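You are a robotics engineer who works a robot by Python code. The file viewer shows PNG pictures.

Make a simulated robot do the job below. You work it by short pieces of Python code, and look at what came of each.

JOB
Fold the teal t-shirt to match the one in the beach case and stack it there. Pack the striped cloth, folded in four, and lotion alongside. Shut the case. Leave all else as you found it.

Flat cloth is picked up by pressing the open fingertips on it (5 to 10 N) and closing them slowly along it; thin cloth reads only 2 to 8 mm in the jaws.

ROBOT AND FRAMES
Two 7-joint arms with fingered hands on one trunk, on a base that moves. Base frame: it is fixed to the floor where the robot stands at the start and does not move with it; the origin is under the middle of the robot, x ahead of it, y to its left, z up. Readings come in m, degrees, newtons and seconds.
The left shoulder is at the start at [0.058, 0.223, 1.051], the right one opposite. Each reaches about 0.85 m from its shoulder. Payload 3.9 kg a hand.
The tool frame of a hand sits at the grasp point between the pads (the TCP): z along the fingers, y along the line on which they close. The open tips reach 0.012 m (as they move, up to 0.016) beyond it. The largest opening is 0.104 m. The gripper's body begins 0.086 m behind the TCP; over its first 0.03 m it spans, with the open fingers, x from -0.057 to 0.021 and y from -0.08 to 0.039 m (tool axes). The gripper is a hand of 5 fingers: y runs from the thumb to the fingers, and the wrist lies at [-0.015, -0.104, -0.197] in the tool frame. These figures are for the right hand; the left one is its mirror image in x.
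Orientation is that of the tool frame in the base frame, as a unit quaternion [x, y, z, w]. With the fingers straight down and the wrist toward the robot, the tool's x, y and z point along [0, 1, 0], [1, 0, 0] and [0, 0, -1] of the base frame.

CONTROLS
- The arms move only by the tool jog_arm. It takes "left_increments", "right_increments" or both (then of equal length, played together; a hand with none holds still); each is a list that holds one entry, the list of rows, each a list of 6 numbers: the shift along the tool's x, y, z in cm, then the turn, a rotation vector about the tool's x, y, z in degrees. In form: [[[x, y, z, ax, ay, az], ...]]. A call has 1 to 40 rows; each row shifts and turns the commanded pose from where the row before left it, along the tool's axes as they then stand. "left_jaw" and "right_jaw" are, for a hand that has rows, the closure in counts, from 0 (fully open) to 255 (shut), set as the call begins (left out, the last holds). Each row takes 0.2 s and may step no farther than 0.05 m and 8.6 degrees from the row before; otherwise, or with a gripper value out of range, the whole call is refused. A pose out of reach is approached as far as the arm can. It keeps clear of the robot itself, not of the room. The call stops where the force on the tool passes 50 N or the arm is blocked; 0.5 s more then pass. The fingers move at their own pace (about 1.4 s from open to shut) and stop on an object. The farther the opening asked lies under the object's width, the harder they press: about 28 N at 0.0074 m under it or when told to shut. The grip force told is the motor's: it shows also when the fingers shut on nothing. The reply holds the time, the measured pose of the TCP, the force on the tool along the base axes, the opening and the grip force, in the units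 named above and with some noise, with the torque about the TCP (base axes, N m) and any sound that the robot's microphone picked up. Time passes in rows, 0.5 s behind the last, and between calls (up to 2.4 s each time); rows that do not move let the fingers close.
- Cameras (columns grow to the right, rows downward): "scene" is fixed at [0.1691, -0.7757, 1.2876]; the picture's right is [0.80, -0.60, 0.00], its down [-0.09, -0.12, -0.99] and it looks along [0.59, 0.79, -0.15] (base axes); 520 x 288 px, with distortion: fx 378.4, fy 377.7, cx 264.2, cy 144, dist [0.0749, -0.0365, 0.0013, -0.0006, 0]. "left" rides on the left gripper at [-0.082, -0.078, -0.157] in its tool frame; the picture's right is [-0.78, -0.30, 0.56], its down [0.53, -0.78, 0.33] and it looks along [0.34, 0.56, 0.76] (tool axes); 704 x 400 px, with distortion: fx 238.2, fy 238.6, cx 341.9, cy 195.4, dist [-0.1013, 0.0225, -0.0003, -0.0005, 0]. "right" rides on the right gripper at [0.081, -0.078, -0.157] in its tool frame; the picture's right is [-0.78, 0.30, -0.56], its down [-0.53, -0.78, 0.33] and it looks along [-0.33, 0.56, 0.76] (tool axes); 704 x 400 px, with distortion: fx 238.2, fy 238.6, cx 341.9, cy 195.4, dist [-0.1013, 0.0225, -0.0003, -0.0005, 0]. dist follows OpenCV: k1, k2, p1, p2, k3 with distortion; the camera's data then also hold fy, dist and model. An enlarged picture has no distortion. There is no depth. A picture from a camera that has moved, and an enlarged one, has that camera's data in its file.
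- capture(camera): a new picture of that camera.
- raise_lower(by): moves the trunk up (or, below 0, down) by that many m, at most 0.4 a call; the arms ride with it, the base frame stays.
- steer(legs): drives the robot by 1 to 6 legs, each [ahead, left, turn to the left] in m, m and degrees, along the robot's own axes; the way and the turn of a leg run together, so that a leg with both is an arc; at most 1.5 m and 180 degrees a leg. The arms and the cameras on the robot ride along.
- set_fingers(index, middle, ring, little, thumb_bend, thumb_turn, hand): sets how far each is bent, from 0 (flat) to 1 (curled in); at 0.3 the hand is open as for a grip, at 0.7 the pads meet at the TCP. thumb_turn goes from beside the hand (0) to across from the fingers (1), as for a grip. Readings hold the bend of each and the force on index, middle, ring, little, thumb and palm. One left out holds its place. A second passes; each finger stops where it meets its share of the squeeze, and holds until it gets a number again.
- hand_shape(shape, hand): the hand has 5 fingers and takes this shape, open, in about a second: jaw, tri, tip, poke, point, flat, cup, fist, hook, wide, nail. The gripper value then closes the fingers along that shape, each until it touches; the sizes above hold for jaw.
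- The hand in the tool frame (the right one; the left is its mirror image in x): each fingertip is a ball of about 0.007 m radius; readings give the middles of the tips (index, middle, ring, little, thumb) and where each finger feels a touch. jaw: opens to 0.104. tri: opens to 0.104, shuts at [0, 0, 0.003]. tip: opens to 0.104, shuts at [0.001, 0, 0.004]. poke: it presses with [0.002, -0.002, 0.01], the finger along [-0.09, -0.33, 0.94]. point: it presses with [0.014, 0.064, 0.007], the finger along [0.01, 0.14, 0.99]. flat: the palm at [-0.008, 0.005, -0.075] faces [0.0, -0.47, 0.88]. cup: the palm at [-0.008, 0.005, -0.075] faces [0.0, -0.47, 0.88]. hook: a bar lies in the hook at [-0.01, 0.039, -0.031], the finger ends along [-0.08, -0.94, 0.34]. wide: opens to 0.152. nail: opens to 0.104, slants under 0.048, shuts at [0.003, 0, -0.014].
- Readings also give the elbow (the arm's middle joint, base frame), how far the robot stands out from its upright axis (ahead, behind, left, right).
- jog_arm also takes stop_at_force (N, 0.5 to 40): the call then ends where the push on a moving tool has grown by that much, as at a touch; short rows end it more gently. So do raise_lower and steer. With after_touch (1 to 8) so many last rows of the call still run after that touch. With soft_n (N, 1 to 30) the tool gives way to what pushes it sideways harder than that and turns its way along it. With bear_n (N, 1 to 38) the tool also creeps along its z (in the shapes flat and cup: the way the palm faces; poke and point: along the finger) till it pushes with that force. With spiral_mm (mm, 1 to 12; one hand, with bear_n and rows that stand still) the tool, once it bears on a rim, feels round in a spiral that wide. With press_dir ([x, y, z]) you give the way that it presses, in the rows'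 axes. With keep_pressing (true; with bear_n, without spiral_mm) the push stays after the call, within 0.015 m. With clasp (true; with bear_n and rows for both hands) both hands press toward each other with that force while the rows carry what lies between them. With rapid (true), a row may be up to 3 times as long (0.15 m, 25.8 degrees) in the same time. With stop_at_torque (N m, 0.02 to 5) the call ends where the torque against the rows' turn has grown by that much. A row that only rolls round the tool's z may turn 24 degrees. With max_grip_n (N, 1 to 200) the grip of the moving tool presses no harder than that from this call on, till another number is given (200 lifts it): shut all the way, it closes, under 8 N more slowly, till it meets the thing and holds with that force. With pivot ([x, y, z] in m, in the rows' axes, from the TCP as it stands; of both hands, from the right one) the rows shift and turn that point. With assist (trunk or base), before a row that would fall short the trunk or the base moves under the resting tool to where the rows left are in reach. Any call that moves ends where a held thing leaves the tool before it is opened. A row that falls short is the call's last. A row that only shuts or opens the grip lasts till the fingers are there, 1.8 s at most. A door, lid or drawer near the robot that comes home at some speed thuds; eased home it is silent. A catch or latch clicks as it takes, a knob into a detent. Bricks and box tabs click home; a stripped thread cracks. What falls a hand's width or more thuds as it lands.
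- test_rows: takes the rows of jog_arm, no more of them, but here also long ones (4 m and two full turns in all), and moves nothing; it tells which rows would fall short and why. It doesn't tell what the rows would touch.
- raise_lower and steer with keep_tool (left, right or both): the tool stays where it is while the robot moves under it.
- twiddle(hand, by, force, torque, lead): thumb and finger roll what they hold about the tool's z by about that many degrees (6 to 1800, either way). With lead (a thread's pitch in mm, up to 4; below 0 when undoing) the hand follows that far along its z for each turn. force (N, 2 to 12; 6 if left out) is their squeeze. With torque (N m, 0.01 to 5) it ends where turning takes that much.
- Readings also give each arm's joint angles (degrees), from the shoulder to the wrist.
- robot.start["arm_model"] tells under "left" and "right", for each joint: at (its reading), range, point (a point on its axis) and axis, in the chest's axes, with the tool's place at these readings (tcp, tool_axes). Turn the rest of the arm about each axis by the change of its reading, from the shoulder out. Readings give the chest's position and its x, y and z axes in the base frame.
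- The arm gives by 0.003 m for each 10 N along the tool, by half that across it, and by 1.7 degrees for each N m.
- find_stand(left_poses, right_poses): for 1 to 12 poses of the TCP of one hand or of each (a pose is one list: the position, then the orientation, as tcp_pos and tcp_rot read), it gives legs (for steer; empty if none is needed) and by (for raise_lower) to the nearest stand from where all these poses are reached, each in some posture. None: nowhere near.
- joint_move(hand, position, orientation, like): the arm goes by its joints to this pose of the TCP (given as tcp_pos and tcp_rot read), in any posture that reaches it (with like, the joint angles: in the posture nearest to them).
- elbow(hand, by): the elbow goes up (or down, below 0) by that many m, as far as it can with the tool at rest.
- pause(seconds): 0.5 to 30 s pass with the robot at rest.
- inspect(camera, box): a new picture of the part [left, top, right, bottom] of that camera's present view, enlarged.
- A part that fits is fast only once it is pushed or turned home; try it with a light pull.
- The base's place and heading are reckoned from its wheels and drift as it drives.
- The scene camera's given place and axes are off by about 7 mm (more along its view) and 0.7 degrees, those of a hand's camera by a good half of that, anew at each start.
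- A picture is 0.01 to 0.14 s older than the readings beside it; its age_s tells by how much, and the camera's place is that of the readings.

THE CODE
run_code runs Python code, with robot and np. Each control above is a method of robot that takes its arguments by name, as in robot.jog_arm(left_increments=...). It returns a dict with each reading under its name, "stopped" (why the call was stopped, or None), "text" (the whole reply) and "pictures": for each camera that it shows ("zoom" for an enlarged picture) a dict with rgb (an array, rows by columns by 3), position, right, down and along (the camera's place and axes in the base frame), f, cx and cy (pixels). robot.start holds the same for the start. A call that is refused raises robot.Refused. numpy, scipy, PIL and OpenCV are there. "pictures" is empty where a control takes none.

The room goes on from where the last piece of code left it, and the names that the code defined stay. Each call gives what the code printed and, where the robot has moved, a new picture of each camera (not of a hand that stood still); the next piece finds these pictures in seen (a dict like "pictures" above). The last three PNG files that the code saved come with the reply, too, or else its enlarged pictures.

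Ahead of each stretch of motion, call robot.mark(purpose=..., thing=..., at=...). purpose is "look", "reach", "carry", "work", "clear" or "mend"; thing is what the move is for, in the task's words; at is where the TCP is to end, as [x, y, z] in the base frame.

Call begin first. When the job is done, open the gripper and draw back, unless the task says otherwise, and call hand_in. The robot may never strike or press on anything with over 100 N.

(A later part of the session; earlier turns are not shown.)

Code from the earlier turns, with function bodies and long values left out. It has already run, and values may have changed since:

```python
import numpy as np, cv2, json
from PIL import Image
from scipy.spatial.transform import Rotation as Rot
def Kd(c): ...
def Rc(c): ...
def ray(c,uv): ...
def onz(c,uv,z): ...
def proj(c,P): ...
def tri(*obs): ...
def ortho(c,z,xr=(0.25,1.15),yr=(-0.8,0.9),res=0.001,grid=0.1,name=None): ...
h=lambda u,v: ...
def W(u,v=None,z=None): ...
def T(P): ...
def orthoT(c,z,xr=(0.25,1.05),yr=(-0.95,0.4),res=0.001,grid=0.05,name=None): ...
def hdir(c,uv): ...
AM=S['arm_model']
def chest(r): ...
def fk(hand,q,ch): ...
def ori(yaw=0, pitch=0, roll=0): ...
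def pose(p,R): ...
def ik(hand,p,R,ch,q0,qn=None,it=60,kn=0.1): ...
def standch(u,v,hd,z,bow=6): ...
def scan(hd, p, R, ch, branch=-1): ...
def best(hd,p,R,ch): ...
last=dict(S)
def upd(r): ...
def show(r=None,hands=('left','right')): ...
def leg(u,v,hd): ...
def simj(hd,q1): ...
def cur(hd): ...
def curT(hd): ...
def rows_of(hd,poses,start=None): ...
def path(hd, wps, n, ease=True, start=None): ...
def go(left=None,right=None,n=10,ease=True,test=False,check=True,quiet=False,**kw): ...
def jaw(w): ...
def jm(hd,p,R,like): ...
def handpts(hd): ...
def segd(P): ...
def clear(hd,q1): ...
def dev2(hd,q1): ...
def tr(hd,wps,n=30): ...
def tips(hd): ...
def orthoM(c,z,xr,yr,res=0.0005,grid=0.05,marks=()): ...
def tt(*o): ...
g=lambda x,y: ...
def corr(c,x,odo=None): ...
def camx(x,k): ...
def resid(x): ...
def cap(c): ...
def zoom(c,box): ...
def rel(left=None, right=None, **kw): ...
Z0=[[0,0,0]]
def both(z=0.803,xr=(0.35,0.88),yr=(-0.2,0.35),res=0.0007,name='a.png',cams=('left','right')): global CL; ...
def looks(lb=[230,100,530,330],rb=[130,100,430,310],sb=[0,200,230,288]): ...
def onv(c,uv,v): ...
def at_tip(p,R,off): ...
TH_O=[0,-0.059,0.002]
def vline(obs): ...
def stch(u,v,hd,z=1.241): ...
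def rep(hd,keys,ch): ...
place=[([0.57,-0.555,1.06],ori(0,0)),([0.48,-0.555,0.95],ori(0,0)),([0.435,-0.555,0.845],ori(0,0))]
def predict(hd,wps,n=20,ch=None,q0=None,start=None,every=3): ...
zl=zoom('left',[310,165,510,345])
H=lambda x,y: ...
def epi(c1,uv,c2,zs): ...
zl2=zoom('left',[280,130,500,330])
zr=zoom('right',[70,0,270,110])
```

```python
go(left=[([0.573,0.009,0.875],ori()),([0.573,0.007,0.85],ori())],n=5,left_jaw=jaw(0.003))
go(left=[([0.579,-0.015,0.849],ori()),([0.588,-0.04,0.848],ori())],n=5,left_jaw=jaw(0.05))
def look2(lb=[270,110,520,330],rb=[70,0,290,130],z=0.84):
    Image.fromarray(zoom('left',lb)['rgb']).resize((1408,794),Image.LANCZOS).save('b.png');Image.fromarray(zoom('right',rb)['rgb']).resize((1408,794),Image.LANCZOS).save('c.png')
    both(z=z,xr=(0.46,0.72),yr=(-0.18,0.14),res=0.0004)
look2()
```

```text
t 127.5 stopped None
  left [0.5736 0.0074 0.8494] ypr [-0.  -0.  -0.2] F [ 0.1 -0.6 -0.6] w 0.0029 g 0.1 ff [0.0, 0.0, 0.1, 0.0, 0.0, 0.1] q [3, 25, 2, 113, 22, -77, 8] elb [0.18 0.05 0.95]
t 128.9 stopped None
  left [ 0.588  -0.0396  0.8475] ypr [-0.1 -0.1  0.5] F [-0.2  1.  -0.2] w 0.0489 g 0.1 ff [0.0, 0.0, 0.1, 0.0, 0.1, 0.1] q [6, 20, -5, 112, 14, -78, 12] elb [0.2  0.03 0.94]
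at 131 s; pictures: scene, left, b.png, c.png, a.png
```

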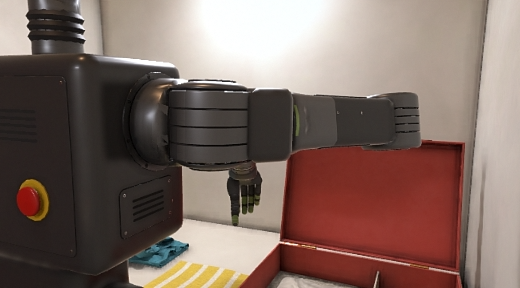

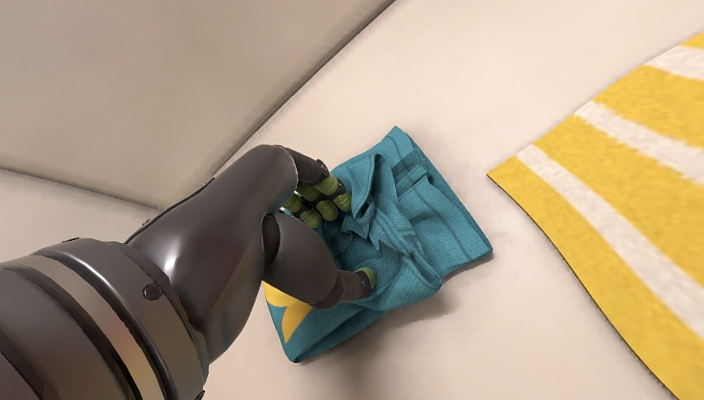

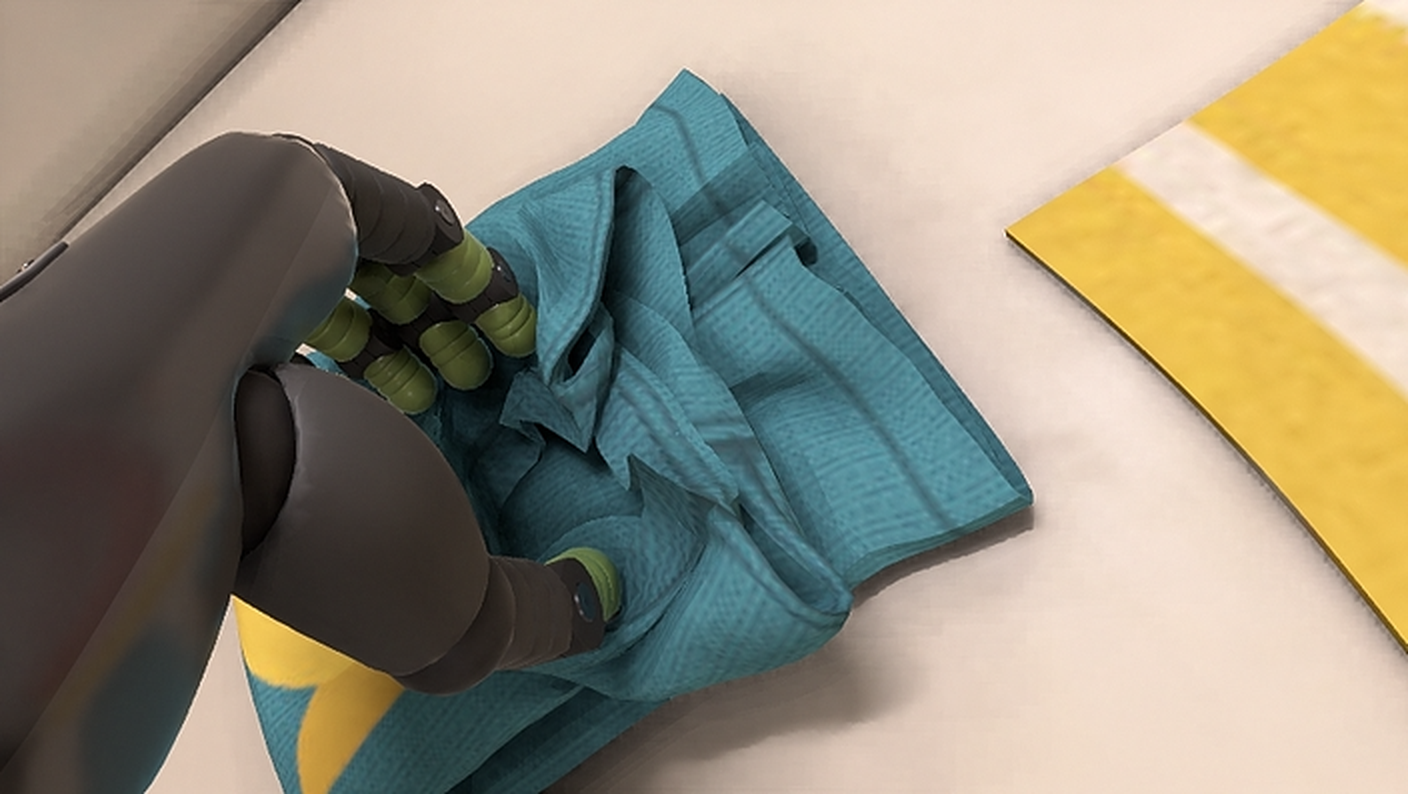

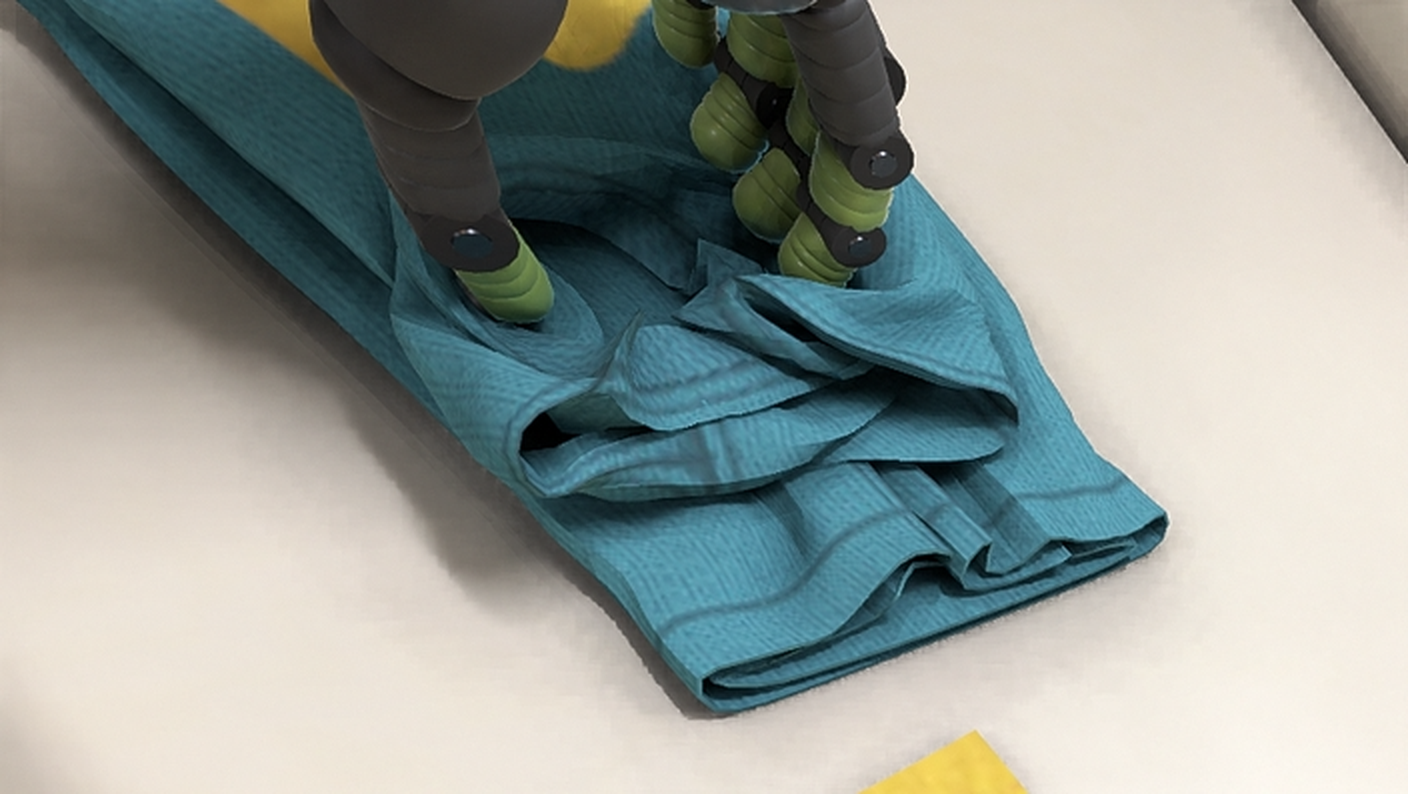

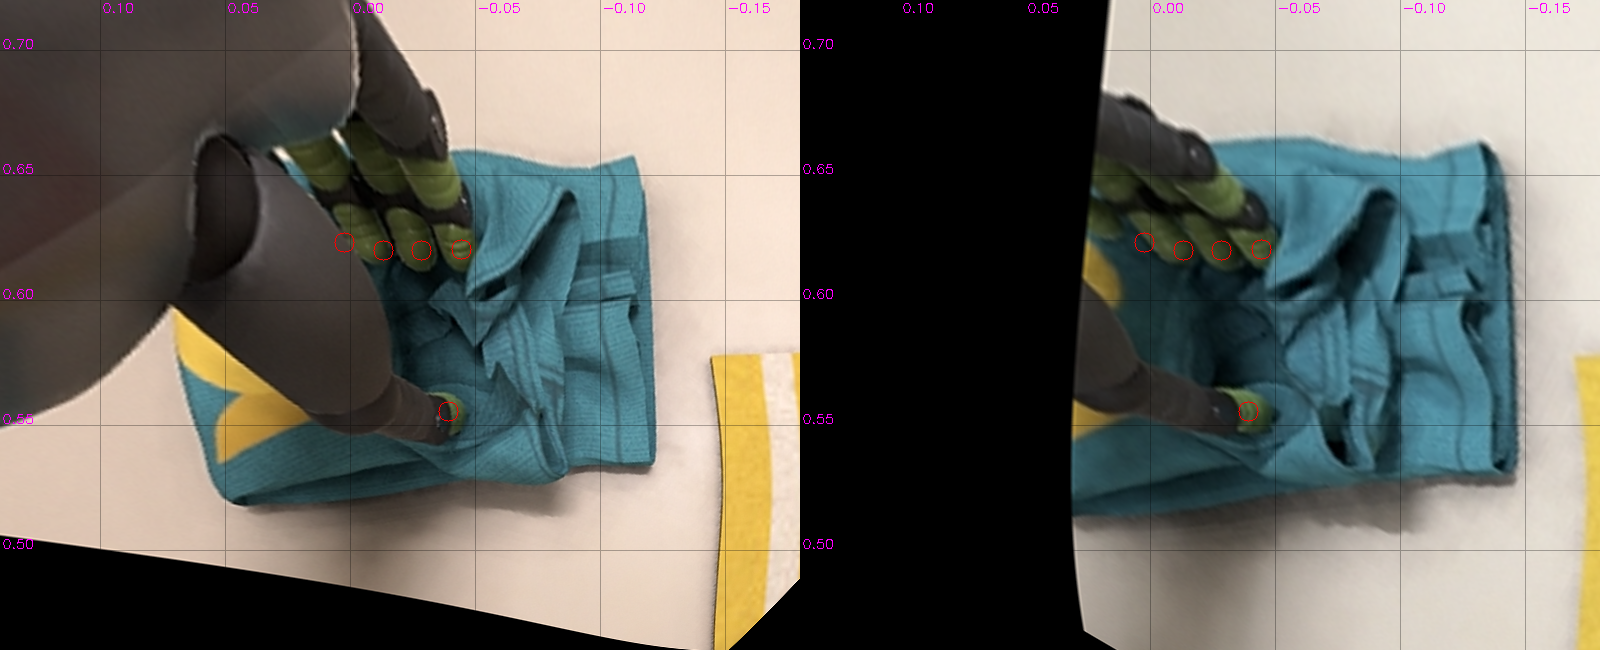

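```python
go(left=[([0.598,-0.056,0.846],ori()),([0.604,-0.08,0.844],ori())],n=5,left_jaw=jaw(0.098))
look2()
```

```text
t 133.9 stopped None
  left [ 0.6027 -0.0826  0.8452] ypr [-0.   0.1 -0.1] F [ 0.6 -0.1  0.6] w 0.0971 g 0.2 ff [0.0, 0.0, 0.1, 0.0, 0.0, 0.1] q [9, 15, -10, 110, 9, -79, 14] elb [0.22 0.   0.93]
at 135 s; pictures: scene, left, b.png, c.png, a.png
```

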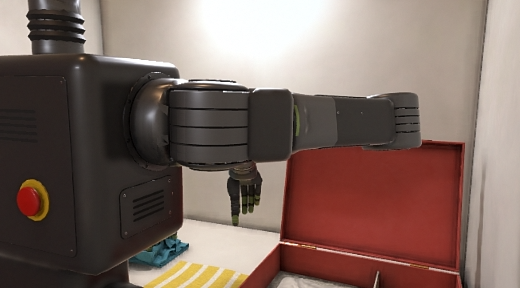

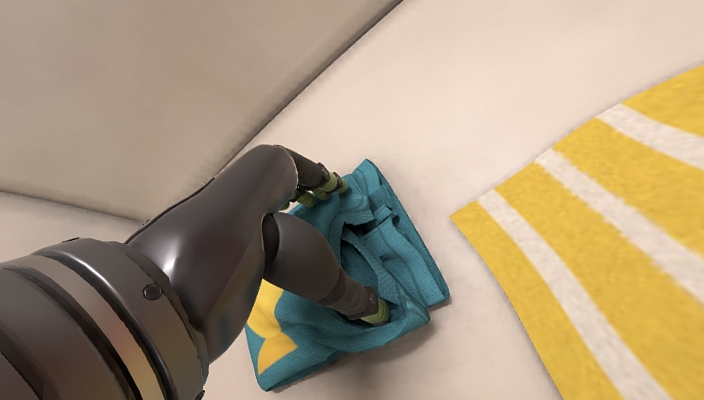

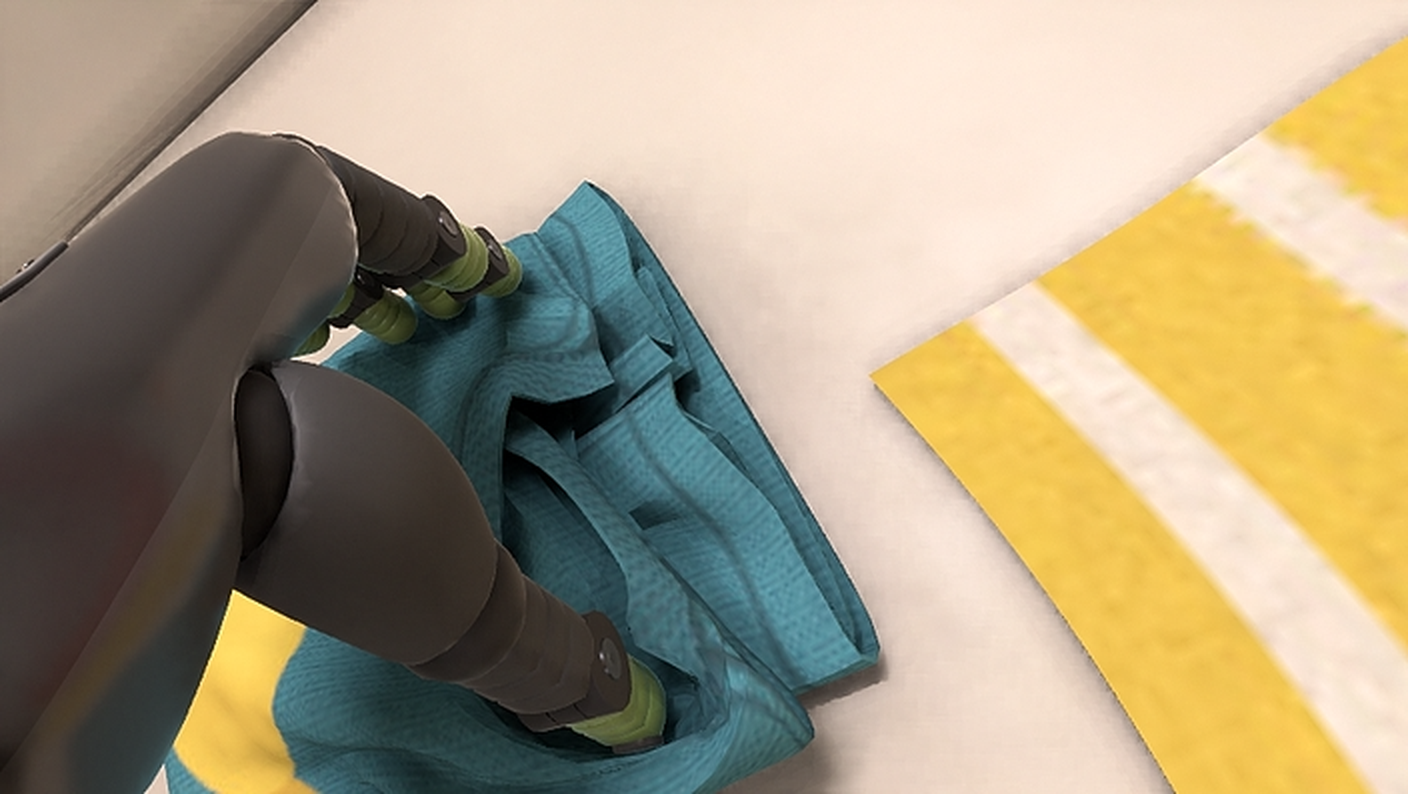

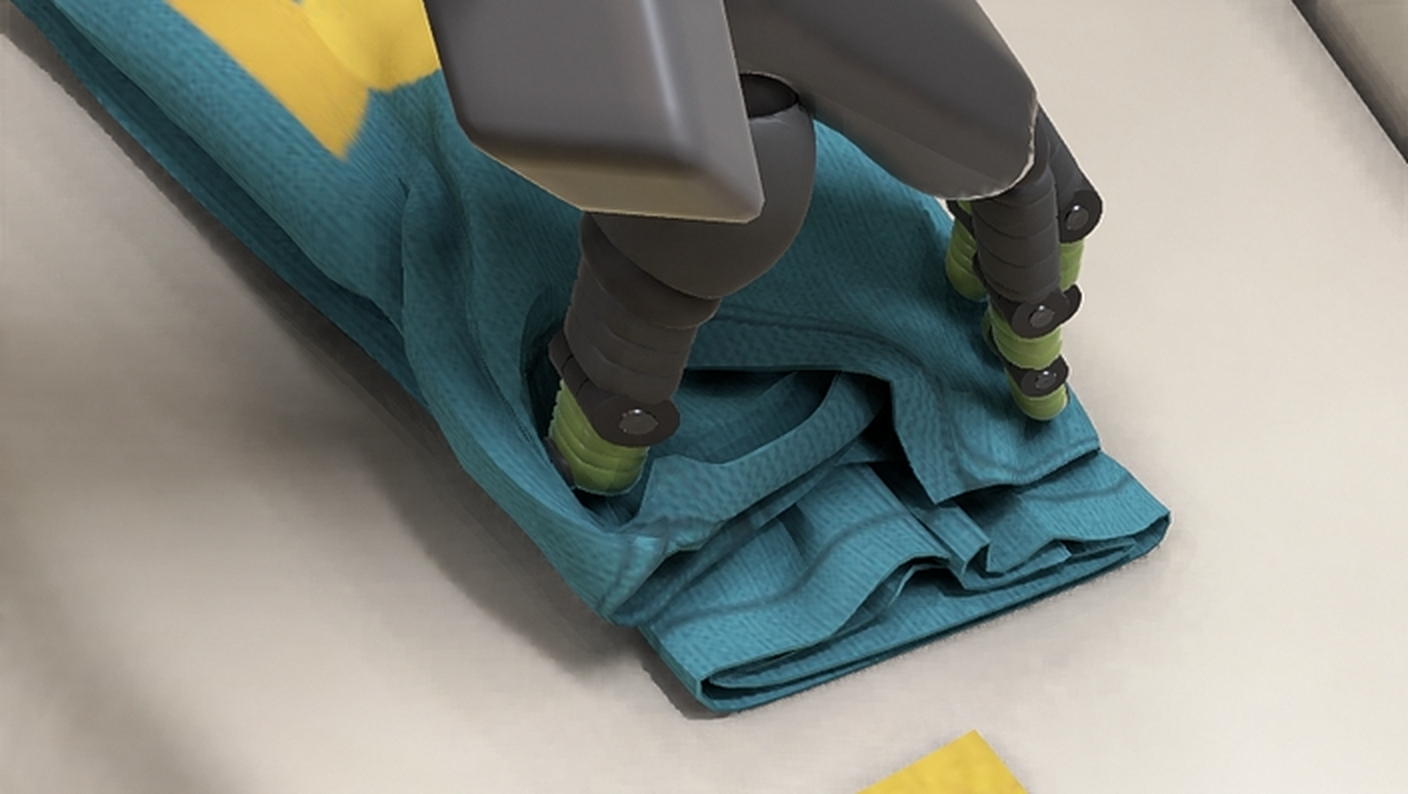

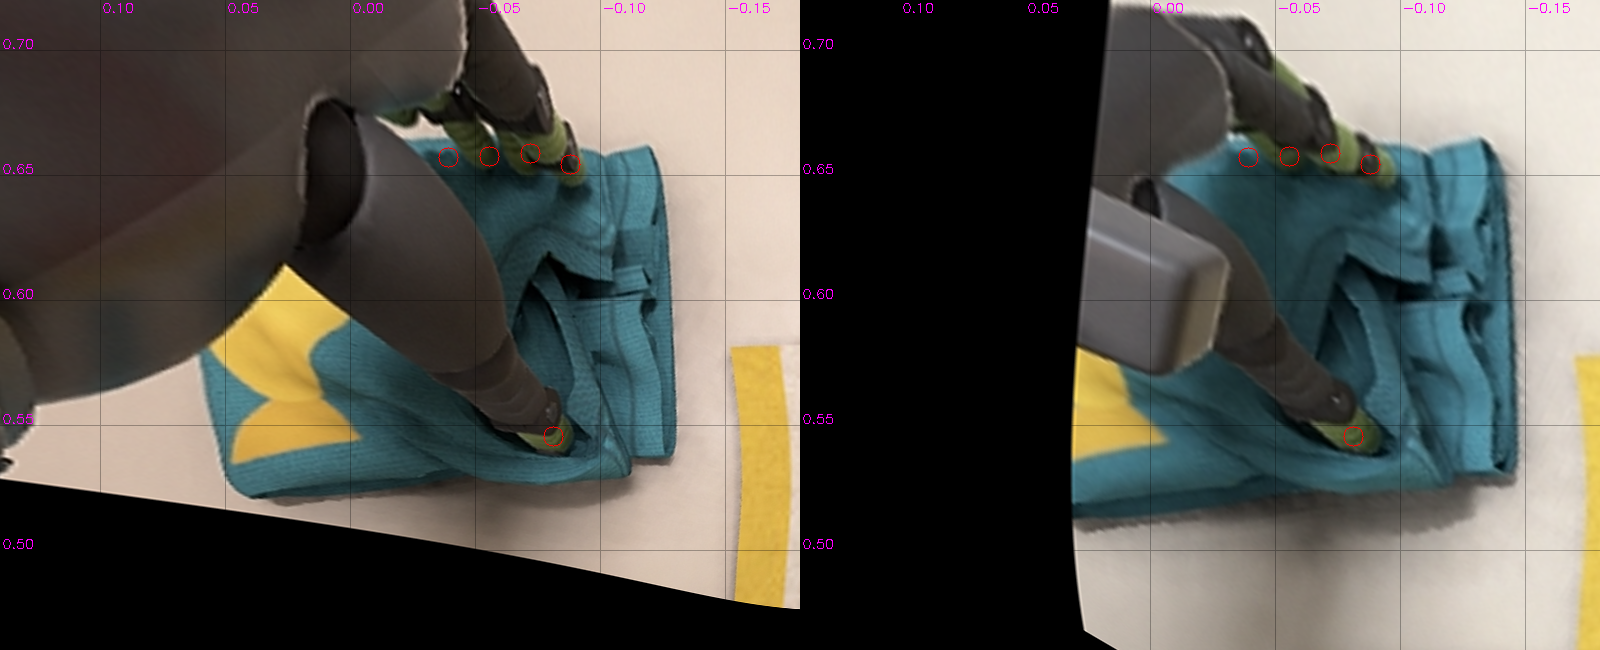

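```python
R10=ori(0,10)
go(left=[at_tip([0.543,-0.084,0.843],R10,TH_O),at_tip([0.529,-0.09,0.846],R10,TH_O),at_tip([0.524,-0.092,0.865],R10,TH_O),at_tip([0.528,-0.08,0.90],ori(0,5),TH_O),([0.59,-0.02,0.94],ori(-10,0))],n=12)
look2(lb=[300,110,580,340],z=0.83)
```

```text
t 140.3 stopped None
  left [ 0.5889 -0.017   0.9405] ypr [-10.   -0.1  -0.1] F [ 0.1  0.5 -0.2] w 0.0971 g 0.0 ff [0.1, 0.0, 0.0, 0.1, 0.1, 0.0] q [15, 26, 1, 117, 31, -92, 3] elb [0.25 0.06 0.96]
at 142 s; pictures: scene, left, b.png, c.png, a.png
```

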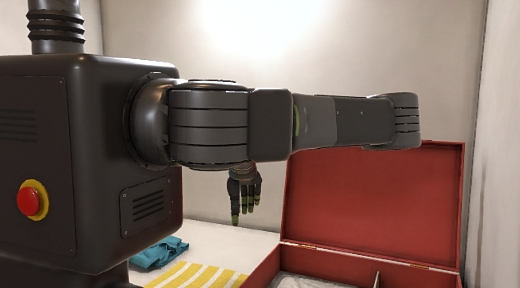

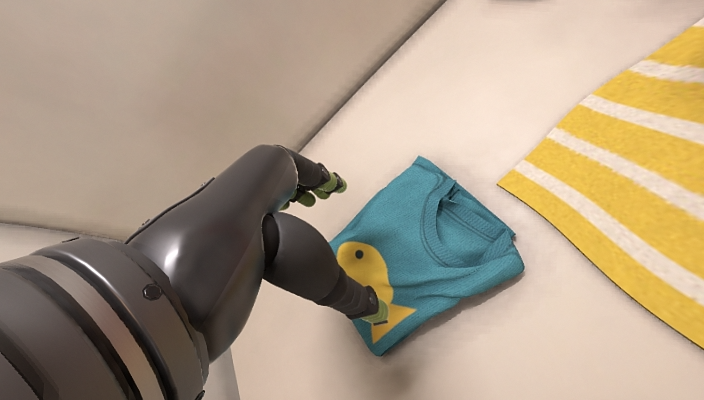

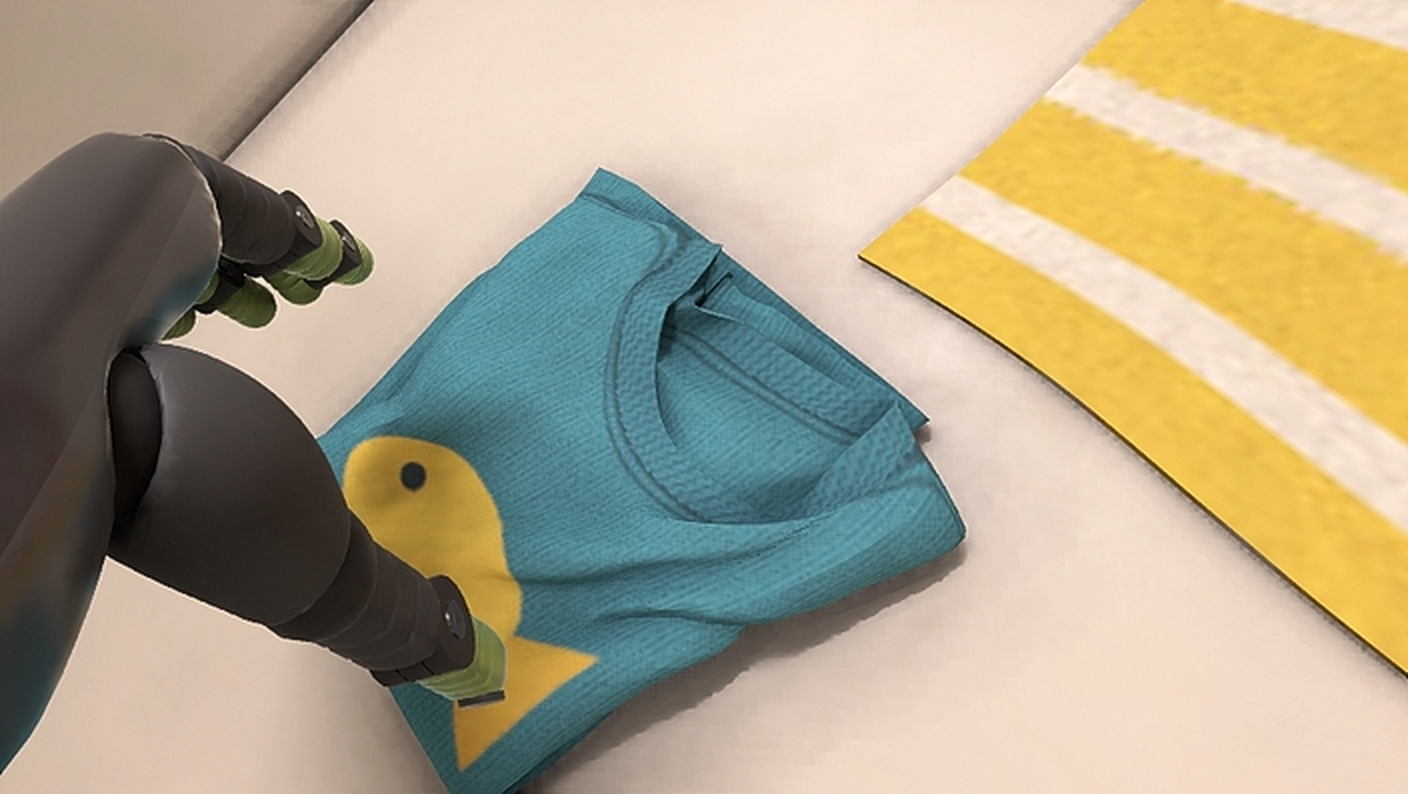

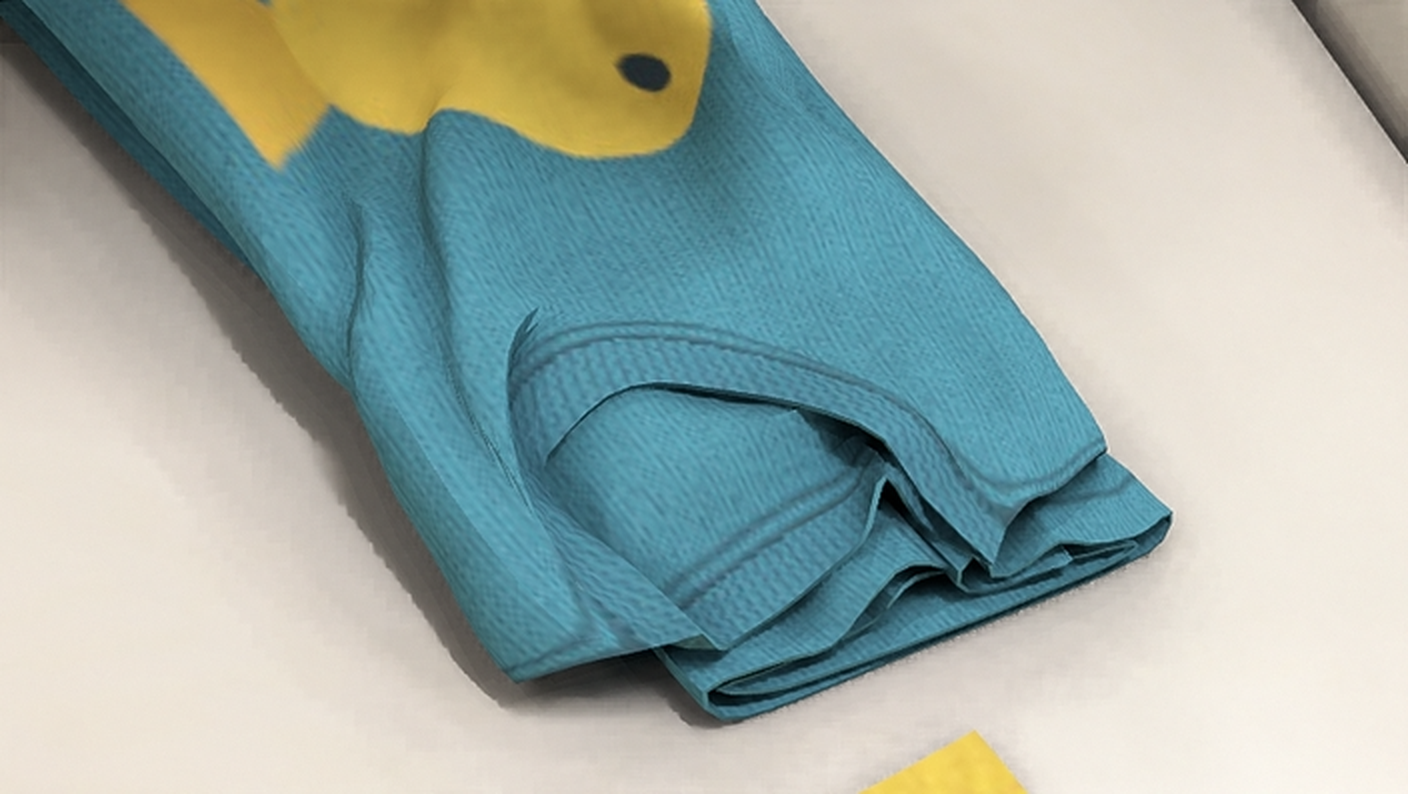

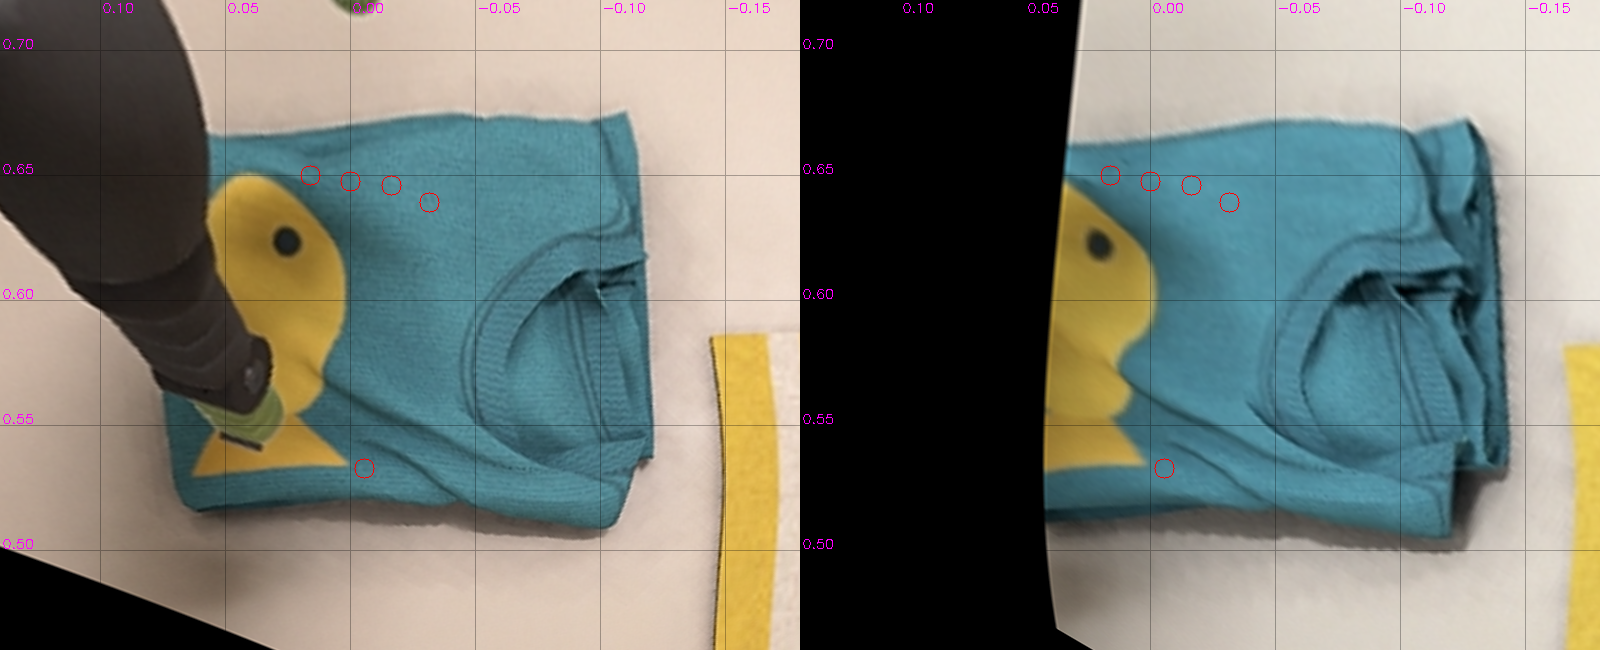

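```python
def armpts(hd,q,ch):
    P,R,pts,ax=fk(hd,q,ch);s=1 if hd=='right' else -1
    o=[(pts[1]+(pts[3]-pts[1])*t,0.068) for t in(0,.33,.66,1)]+[(pts[3]+(pts[5]-pts[3])*t,0.055) for t in(.33,.66,1)]
    o+=[(P+R@np.array(x),r) for x,r in(([-0.015*s,-0.05,-0.13],0.05),([-0.015*s,0.0,-0.08],0.05),([-0.015*s,0.05,-0.02],0.04),([0,-0.05,-0.02],0.025),([0.085*s,-0.08,-0.165],0.035))]
    return T(np.array([a for a,b in o])),np.array([b for a,b in o])
def envd(P,r):
    a=np.array([0.655,0.876]);b=np.array([0.745,1.16]);d=b-a
    t=np.clip(((P[:,[0,2]]-a)@d)/(d@d),0,1);dd=np.linalg.norm(P[:,[0,2]]-a-t[:,None]*d,axis=1)
    lid=np.hypot(dd,np.maximum(0,np.maximum(P[:,1]+0.415,-0.84-P[:,1])))
    box=np.linalg.norm(np.maximum(0,np.maximum(P-[0.66,-0.42,0.876],[0.37,-0.84,0.8]-P)),axis=1)
    tab=np.linalg.norm(np.maximum(0,np.maximum(P-[0.9,0.34,0.8],[0.305,-0.86,0.76]-P)),axis=1)
    return dict(lid=(lid-r).min(),box=(box-r).min(),tab=(tab-r).min(),wall=min((P[:,1]+0.875-r).min(),(0.40-P[:,1]-r).min(),(0.9-P[:,0]-r).min()))
ch0=chest(last);rg=np.array(AM['right']['range'])
stands=[(0.0,-0.32,-30),(0.0,-0.38,-25),(0.02,-0.42,-15),(0.03,-0.46,-5),(-0.03,-0.3,-35)]
LP={}
for st in stands:
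    ch=stch(*st);A=[best('left',p,R,ch) for p,R in place];LP[st]=[armpts('left',a[1],ch) for a in A if a];print(st,[round(a[0]) if a else None for a in A])
out=[]
for p in ([0.42,-0.52,0.96],[0.42,-0.58,0.96],[0.47,-0.58,1.0],[0.47,-0.64,0.96],[0.40,-0.64,0.96]):
  for yw,pt in((0,-25),(-30,-25),(0,0),(-30,0),(-60,-10)):
    for m,q,e in scan('right',W(p),ori(yw,pt),ch0)[::2]:
        qf=q.copy();qf[4]-=180;qf[5]*=-1;qf[6]-=180
        mf=min((qf-rg[:,0]).min(),(rg[:,1]-qf).min())
        if mf<2: continue
        d0=min(envd(*armpts('right',qf,ch0)).values())
        for st in stands:
            P,r=armpts('right',qf,stch(*st));d1=min(envd(P,r).values())
            d2=min((np.linalg.norm(P[:,None]-Q[None],axis=2)-r[:,None]-s_[None]).min() for Q,s_ in LP[st])
            out.append((round(min(d0,d1,d2),3),st,p,yw,pt,qf.round().tolist(),round(d0,2),round(d1,2),round(d2,2)))
out.sort(key=lambda x:-x[0])
for o in out[:12]: print(*o)
```

```text
(0.0, -0.32, -30) [35, 32, 30]
(0.0, -0.38, -25) [37, 32, 33]
(0.02, -0.42, -15) [34, 32, 30]
(0.03, -0.46, -5) [30, 30, 28]
(-0.03, -0.3, -35) [35, 33, 33]
0.033 (-0.03, -0.3, -35) [0.42, -0.52, 0.96] 0 -25 [29.0, 50.0, -33.0, 138.0, -125.0, 110.0, -121.0] 0.03 0.05 0.14
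0.032 (-0.03, -0.3, -35) [0.47, -0.64, 0.96] 0 0 [-9.0, 35.0, 19.0, 139.0, -142.0, 94.0, -165.0] 0.06 0.03 0.24
0.027 (0.0, -0.32, -30) [0.42, -0.58, 0.96] 0 -25 [12.0, 51.0, -10.0, 137.0, -125.0, 111.0, -136.0] 0.03 0.04 0.14
0.027 (-0.03, -0.3, -35) [0.42, -0.58, 0.96] 0 -25 [12.0, 51.0, -10.0, 137.0, -125.0, 111.0, -136.0] 0.03 0.08 0.18
0.024 (0.0, -0.32, -30) [0.47, -0.64, 0.96] 0 0 [-9.0, 35.0, 19.0, 139.0, -142.0, 94.0, -165.0] 0.06 0.02 0.19
0.024 (0.0, -0.32, -30) [0.47, -0.64, 0.96] 0 0 [-15.0, 50.0, 15.0, 139.0, -138.0, 83.0, -152.0] 0.02 0.02 0.19
0.024 (-0.03, -0.3, -35) [0.47, -0.64, 0.96] 0 0 [-15.0, 50.0, 15.0, 139.0, -138.0, 83.0, -152.0] 0.02 0.03 0.24
0.021 (-0.03, -0.3, -35) [0.47, -0.64, 0.96] -30 0 [-3.0, 50.0, -3.0, 142.0, -157.0, 102.0, -118.0] 0.03 0.02 0.19
0.017 (0.0, -0.32, -30) [0.42, -0.52, 0.96] 0 -25 [29.0, 50.0, -33.0, 138.0, -125.0, 110.0, -121.0] 0.03 0.02 0.1
0.013 (-0.03, -0.3, -35) [0.42, -0.52, 0.96] -30 -25 [39.0, 57.0, -47.0, 140.0, -122.0, 109.0, -84.0] 0.01 0.03 0.12
0.011 (0.0, -0.32, -30) [0.47, -0.64, 0.96] -30 0 [-3.0, 50.0, -3.0, 142.0, -157.0, 102.0, -118.0] 0.03 0.01 0.14
0.007 (-0.03, -0.3, -35) [0.42, -0.52, 0.96] 0 -25 [40.0, 58.0, -48.0, 138.0, -120.0, 101.0, -114.0] 0.01 0.02 0.14
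at 142 s; pictures: none, as the robot has not moved
```

```python
wp=[([0.592,0.03,0.925],ori(-50,4)),([0.594,0.056,0.885],ori(-90,8))]
predict('left',wp+[([0.594,0.055,0.818],ori(-90,8)),([0.594,0.025,0.82],ori(-90,16)),([0.594,0.0,0.93],ori(-90,10)),([0.594,-0.05,1.04],ori(-90,5)),([0.56,-0.1,1.08],ori(-50,0))],36)
robot.mark(purpose='reach',thing='folded teal t-shirt, fold edge',at=list(W(0.594,0.055,0.818)))
go(left=wp,n=14,left_jaw=jaw(0.066))
Image.fromarray(zoom('left',[280,110,560,340])['rgb']).resize((1408,794),Image.LANCZOS).save('b.png')
both(z=0.815,xr=(0.46,0.72),yr=(-0.18,0.14),res=0.0004)
```

```text
[0.59 0.   0.94] [14, 31, 5, 111, 47, -87, -15] elb [0.24 0.09 0.97] err 0.0
   [0.59 0.02 0.93] [16, 35, 7, 102, 61, -86, -34] elb [0.24 0.11 0.99] err 0.0
   [0.59 0.04 0.92] [20, 38, 5, 92, 72, -90, -52] elb [0.26 0.12 1.  ] err 0.0
   [0.59 0.05 0.91] [26, 39, 1, 79, 79, -97, -71] elb [0.28 0.12 1.02] err 0.0
   [0.59 0.06 0.89] [33, 38, -6, 65, 81, -104, -90] elb [0.31 0.12 1.03] err 0.0
   [0.59 0.05 0.82] [34, 35, -8, 53, 78, -99, -102] elb [0.32 0.1  1.03] err 0.0
   [0.59 0.01 0.85] [32, 33, -6, 60, 82, -100, -95] elb [0.31 0.09 1.01] err 0.0
   [ 0.59 -0.    0.94] [34, 35, -5, 77, 83, -106, -78] elb [0.32 0.1  1.03] err 0.0
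   [ 0.6  -0.04  1.02] [42, 34, -8, 85, 84, -111, -63] elb [0.35 0.1  1.05] err 0.0
   [ 0.59 -0.06  1.05] [43, 33, -7, 96, 82, -110, -46] elb [0.35 0.09 1.05] err 0.0
   [ 0.57 -0.08  1.07] [41, 33, -7, 108, 75, -107, -27] elb [0.35 0.09 1.04] err 0.0
   [ 0.56 -0.1   1.08] [40, 32, -8, 118, 66, -108, -8] elb [0.35 0.09 1.04] err 0.0
t 145.7 stopped None
  left [0.5961 0.0555 0.8843] ypr [-89.9   8.2  -0.1] F [0.4 0.6 0.1] w 0.0657 g 0.1 ff [0.0, 0.1, 0.0, 0.0, 0.1, 0.0] q [34, 38, -6, 63, 80, -104, -92] elb [0.32 0.11 1.04]
at 146 s; pictures: scene, left, b.png, a.png
```

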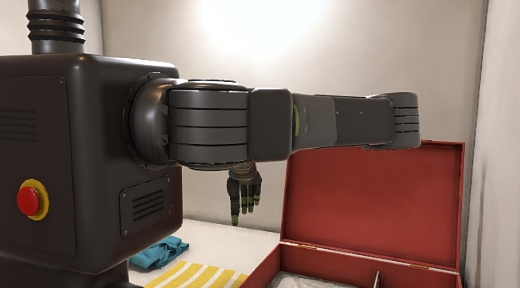

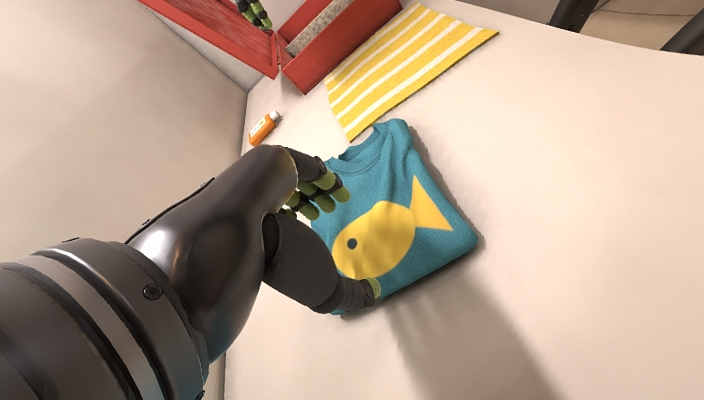

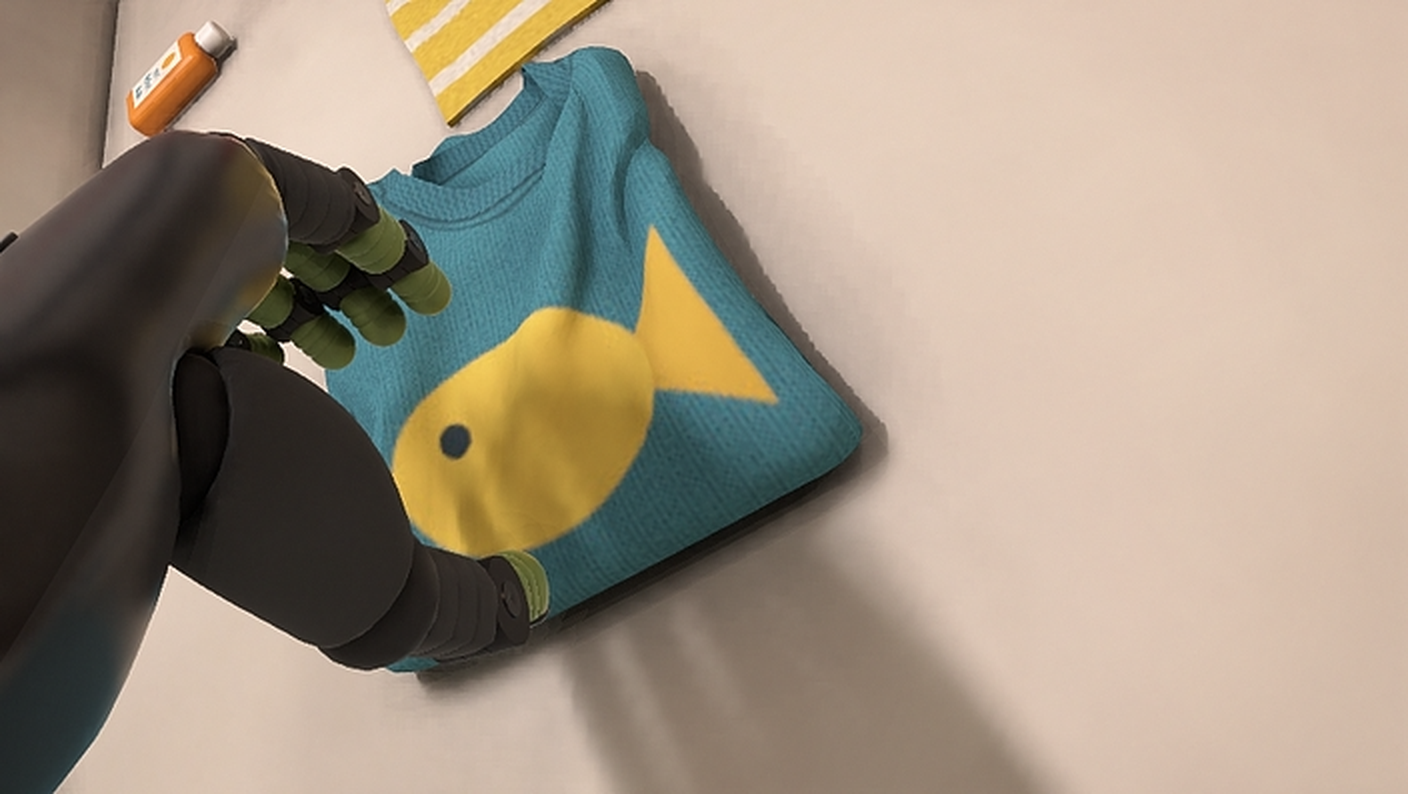

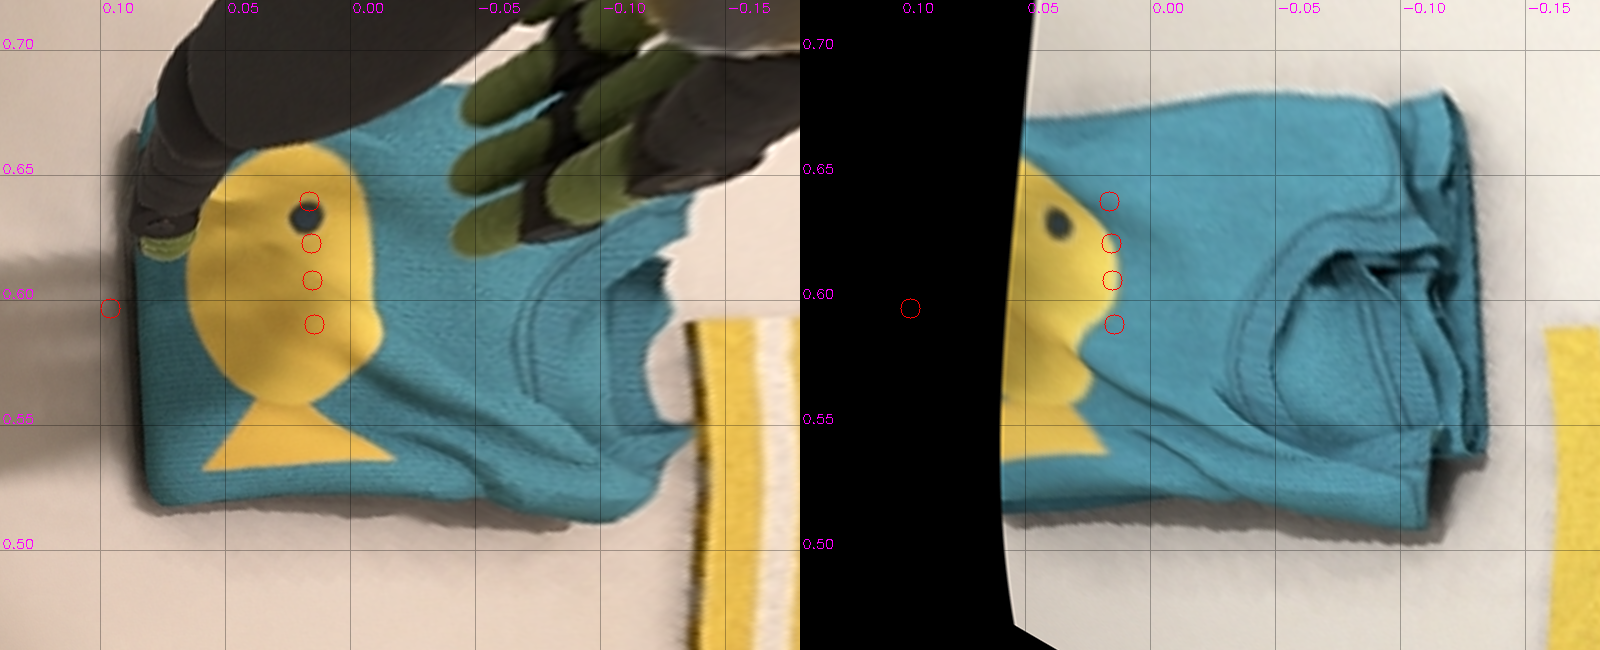

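```python
go(left=[([0.595,0.059,0.85],ori(-90,8)),([0.595,0.059,0.825],ori(-90,8))],n=5)
r=rel(left=Z0*7,bear_n=6);print(T(r['left_torque']),tips('left')[[0,4]])
def relp(hd,d,dp,n=1,**kw):
    R=cur(hd)[1];row=[float(t) for t in np.r_[100*R.T@W(d),dp,0,0]]
    r=upd(robot.jog_arm(**{hd+'_increments':[[row]+[[0.0]*6]*(n-1)]},**kw));show(hands=[hd]);return r
R=ori(-90,8);print(np.degrees(Rot.from_matrix(R.T@ori(-90,12)).as_rotvec()))
robot.mark(purpose='work',thing='folded teal t-shirt, pinch the fold edge',at=list(W(0.595,0.03,0.818)))
relp('left',[0,-0.009,0],-2,left_jaw=jaw(0.05),bear_n=6)
relp('left',[0,-0.010,0],-3,left_jaw=jaw(0.034),bear_n=6)
print(tips('left')[[0,4]])
Image.fromarray(zoom('left',[280,130,500,330])['rgb']).resize((1408,794),Image.LANCZOS).save('b.png');Image.fromarray(zoom('right',[50,0,270,130])['rgb']).resize((1408,794),Image.LANCZOS).save('c.png')
```

```text
t 150.1 stopped None
  left [0.5959 0.0575 0.825 ] ypr [-90.2   8.    0.2] F [-0.3 -0.2  0.3] w 0.0656 g 0.1 ff [0.0, 0.0, 0.1, 0.0, 0.0, 0.0] q [33, 35, -8, 55, 78, -99, -100] elb [0.32 0.11 1.03]
t 151.7 stopped None
  left [0.5969 0.0573 0.8169] ypr [-89.9   7.8   0.3] F [0.5 1.1 5.1] w 0.0651 g 0.1 ff [0.0, 0.0, 0.0, 0.0, 3.7, 0.0] q [34, 35, -8, 53, 77, -98, -102] elb [0.32 0.1  1.03]
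[0.0956 0.0256 0.05  ] [[0.5913 0.0173 0.8182]
 [0.5963 0.098  0.8086]]
[-4.00000000e+00  1.98946235e-16  0.00000000e+00]
t 152.4 stopped None
  left [0.5968 0.0497 0.8181] ypr [-90.    9.6   0.4] F [0.  1.5 7.1] w 0.0547 g 10.0 ff [0.0, 0.0, 0.1, 0.0, 5.4, 0.0] q [33, 34, -8, 53, 78, -99, -102] elb [0.32 0.1  1.02]
t 153.2 stopped None
  left [0.5968 0.0377 0.8168] ypr [-89.9  12.9   0.3] F [1.1 0.1 4.2] w 0.0222 g 7.5 ff [0.0, 0.0, 0.1, 0.1, 0.0, 0.0] q [33, 33, -7, 52, 80, -99, -102] elb [0.32 0.1  1.02]
[[0.5914 0.0222 0.817 ]
 [0.5949 0.0433 0.818 ]]
at 154 s; pictures: scene, left, b.png, c.png
```

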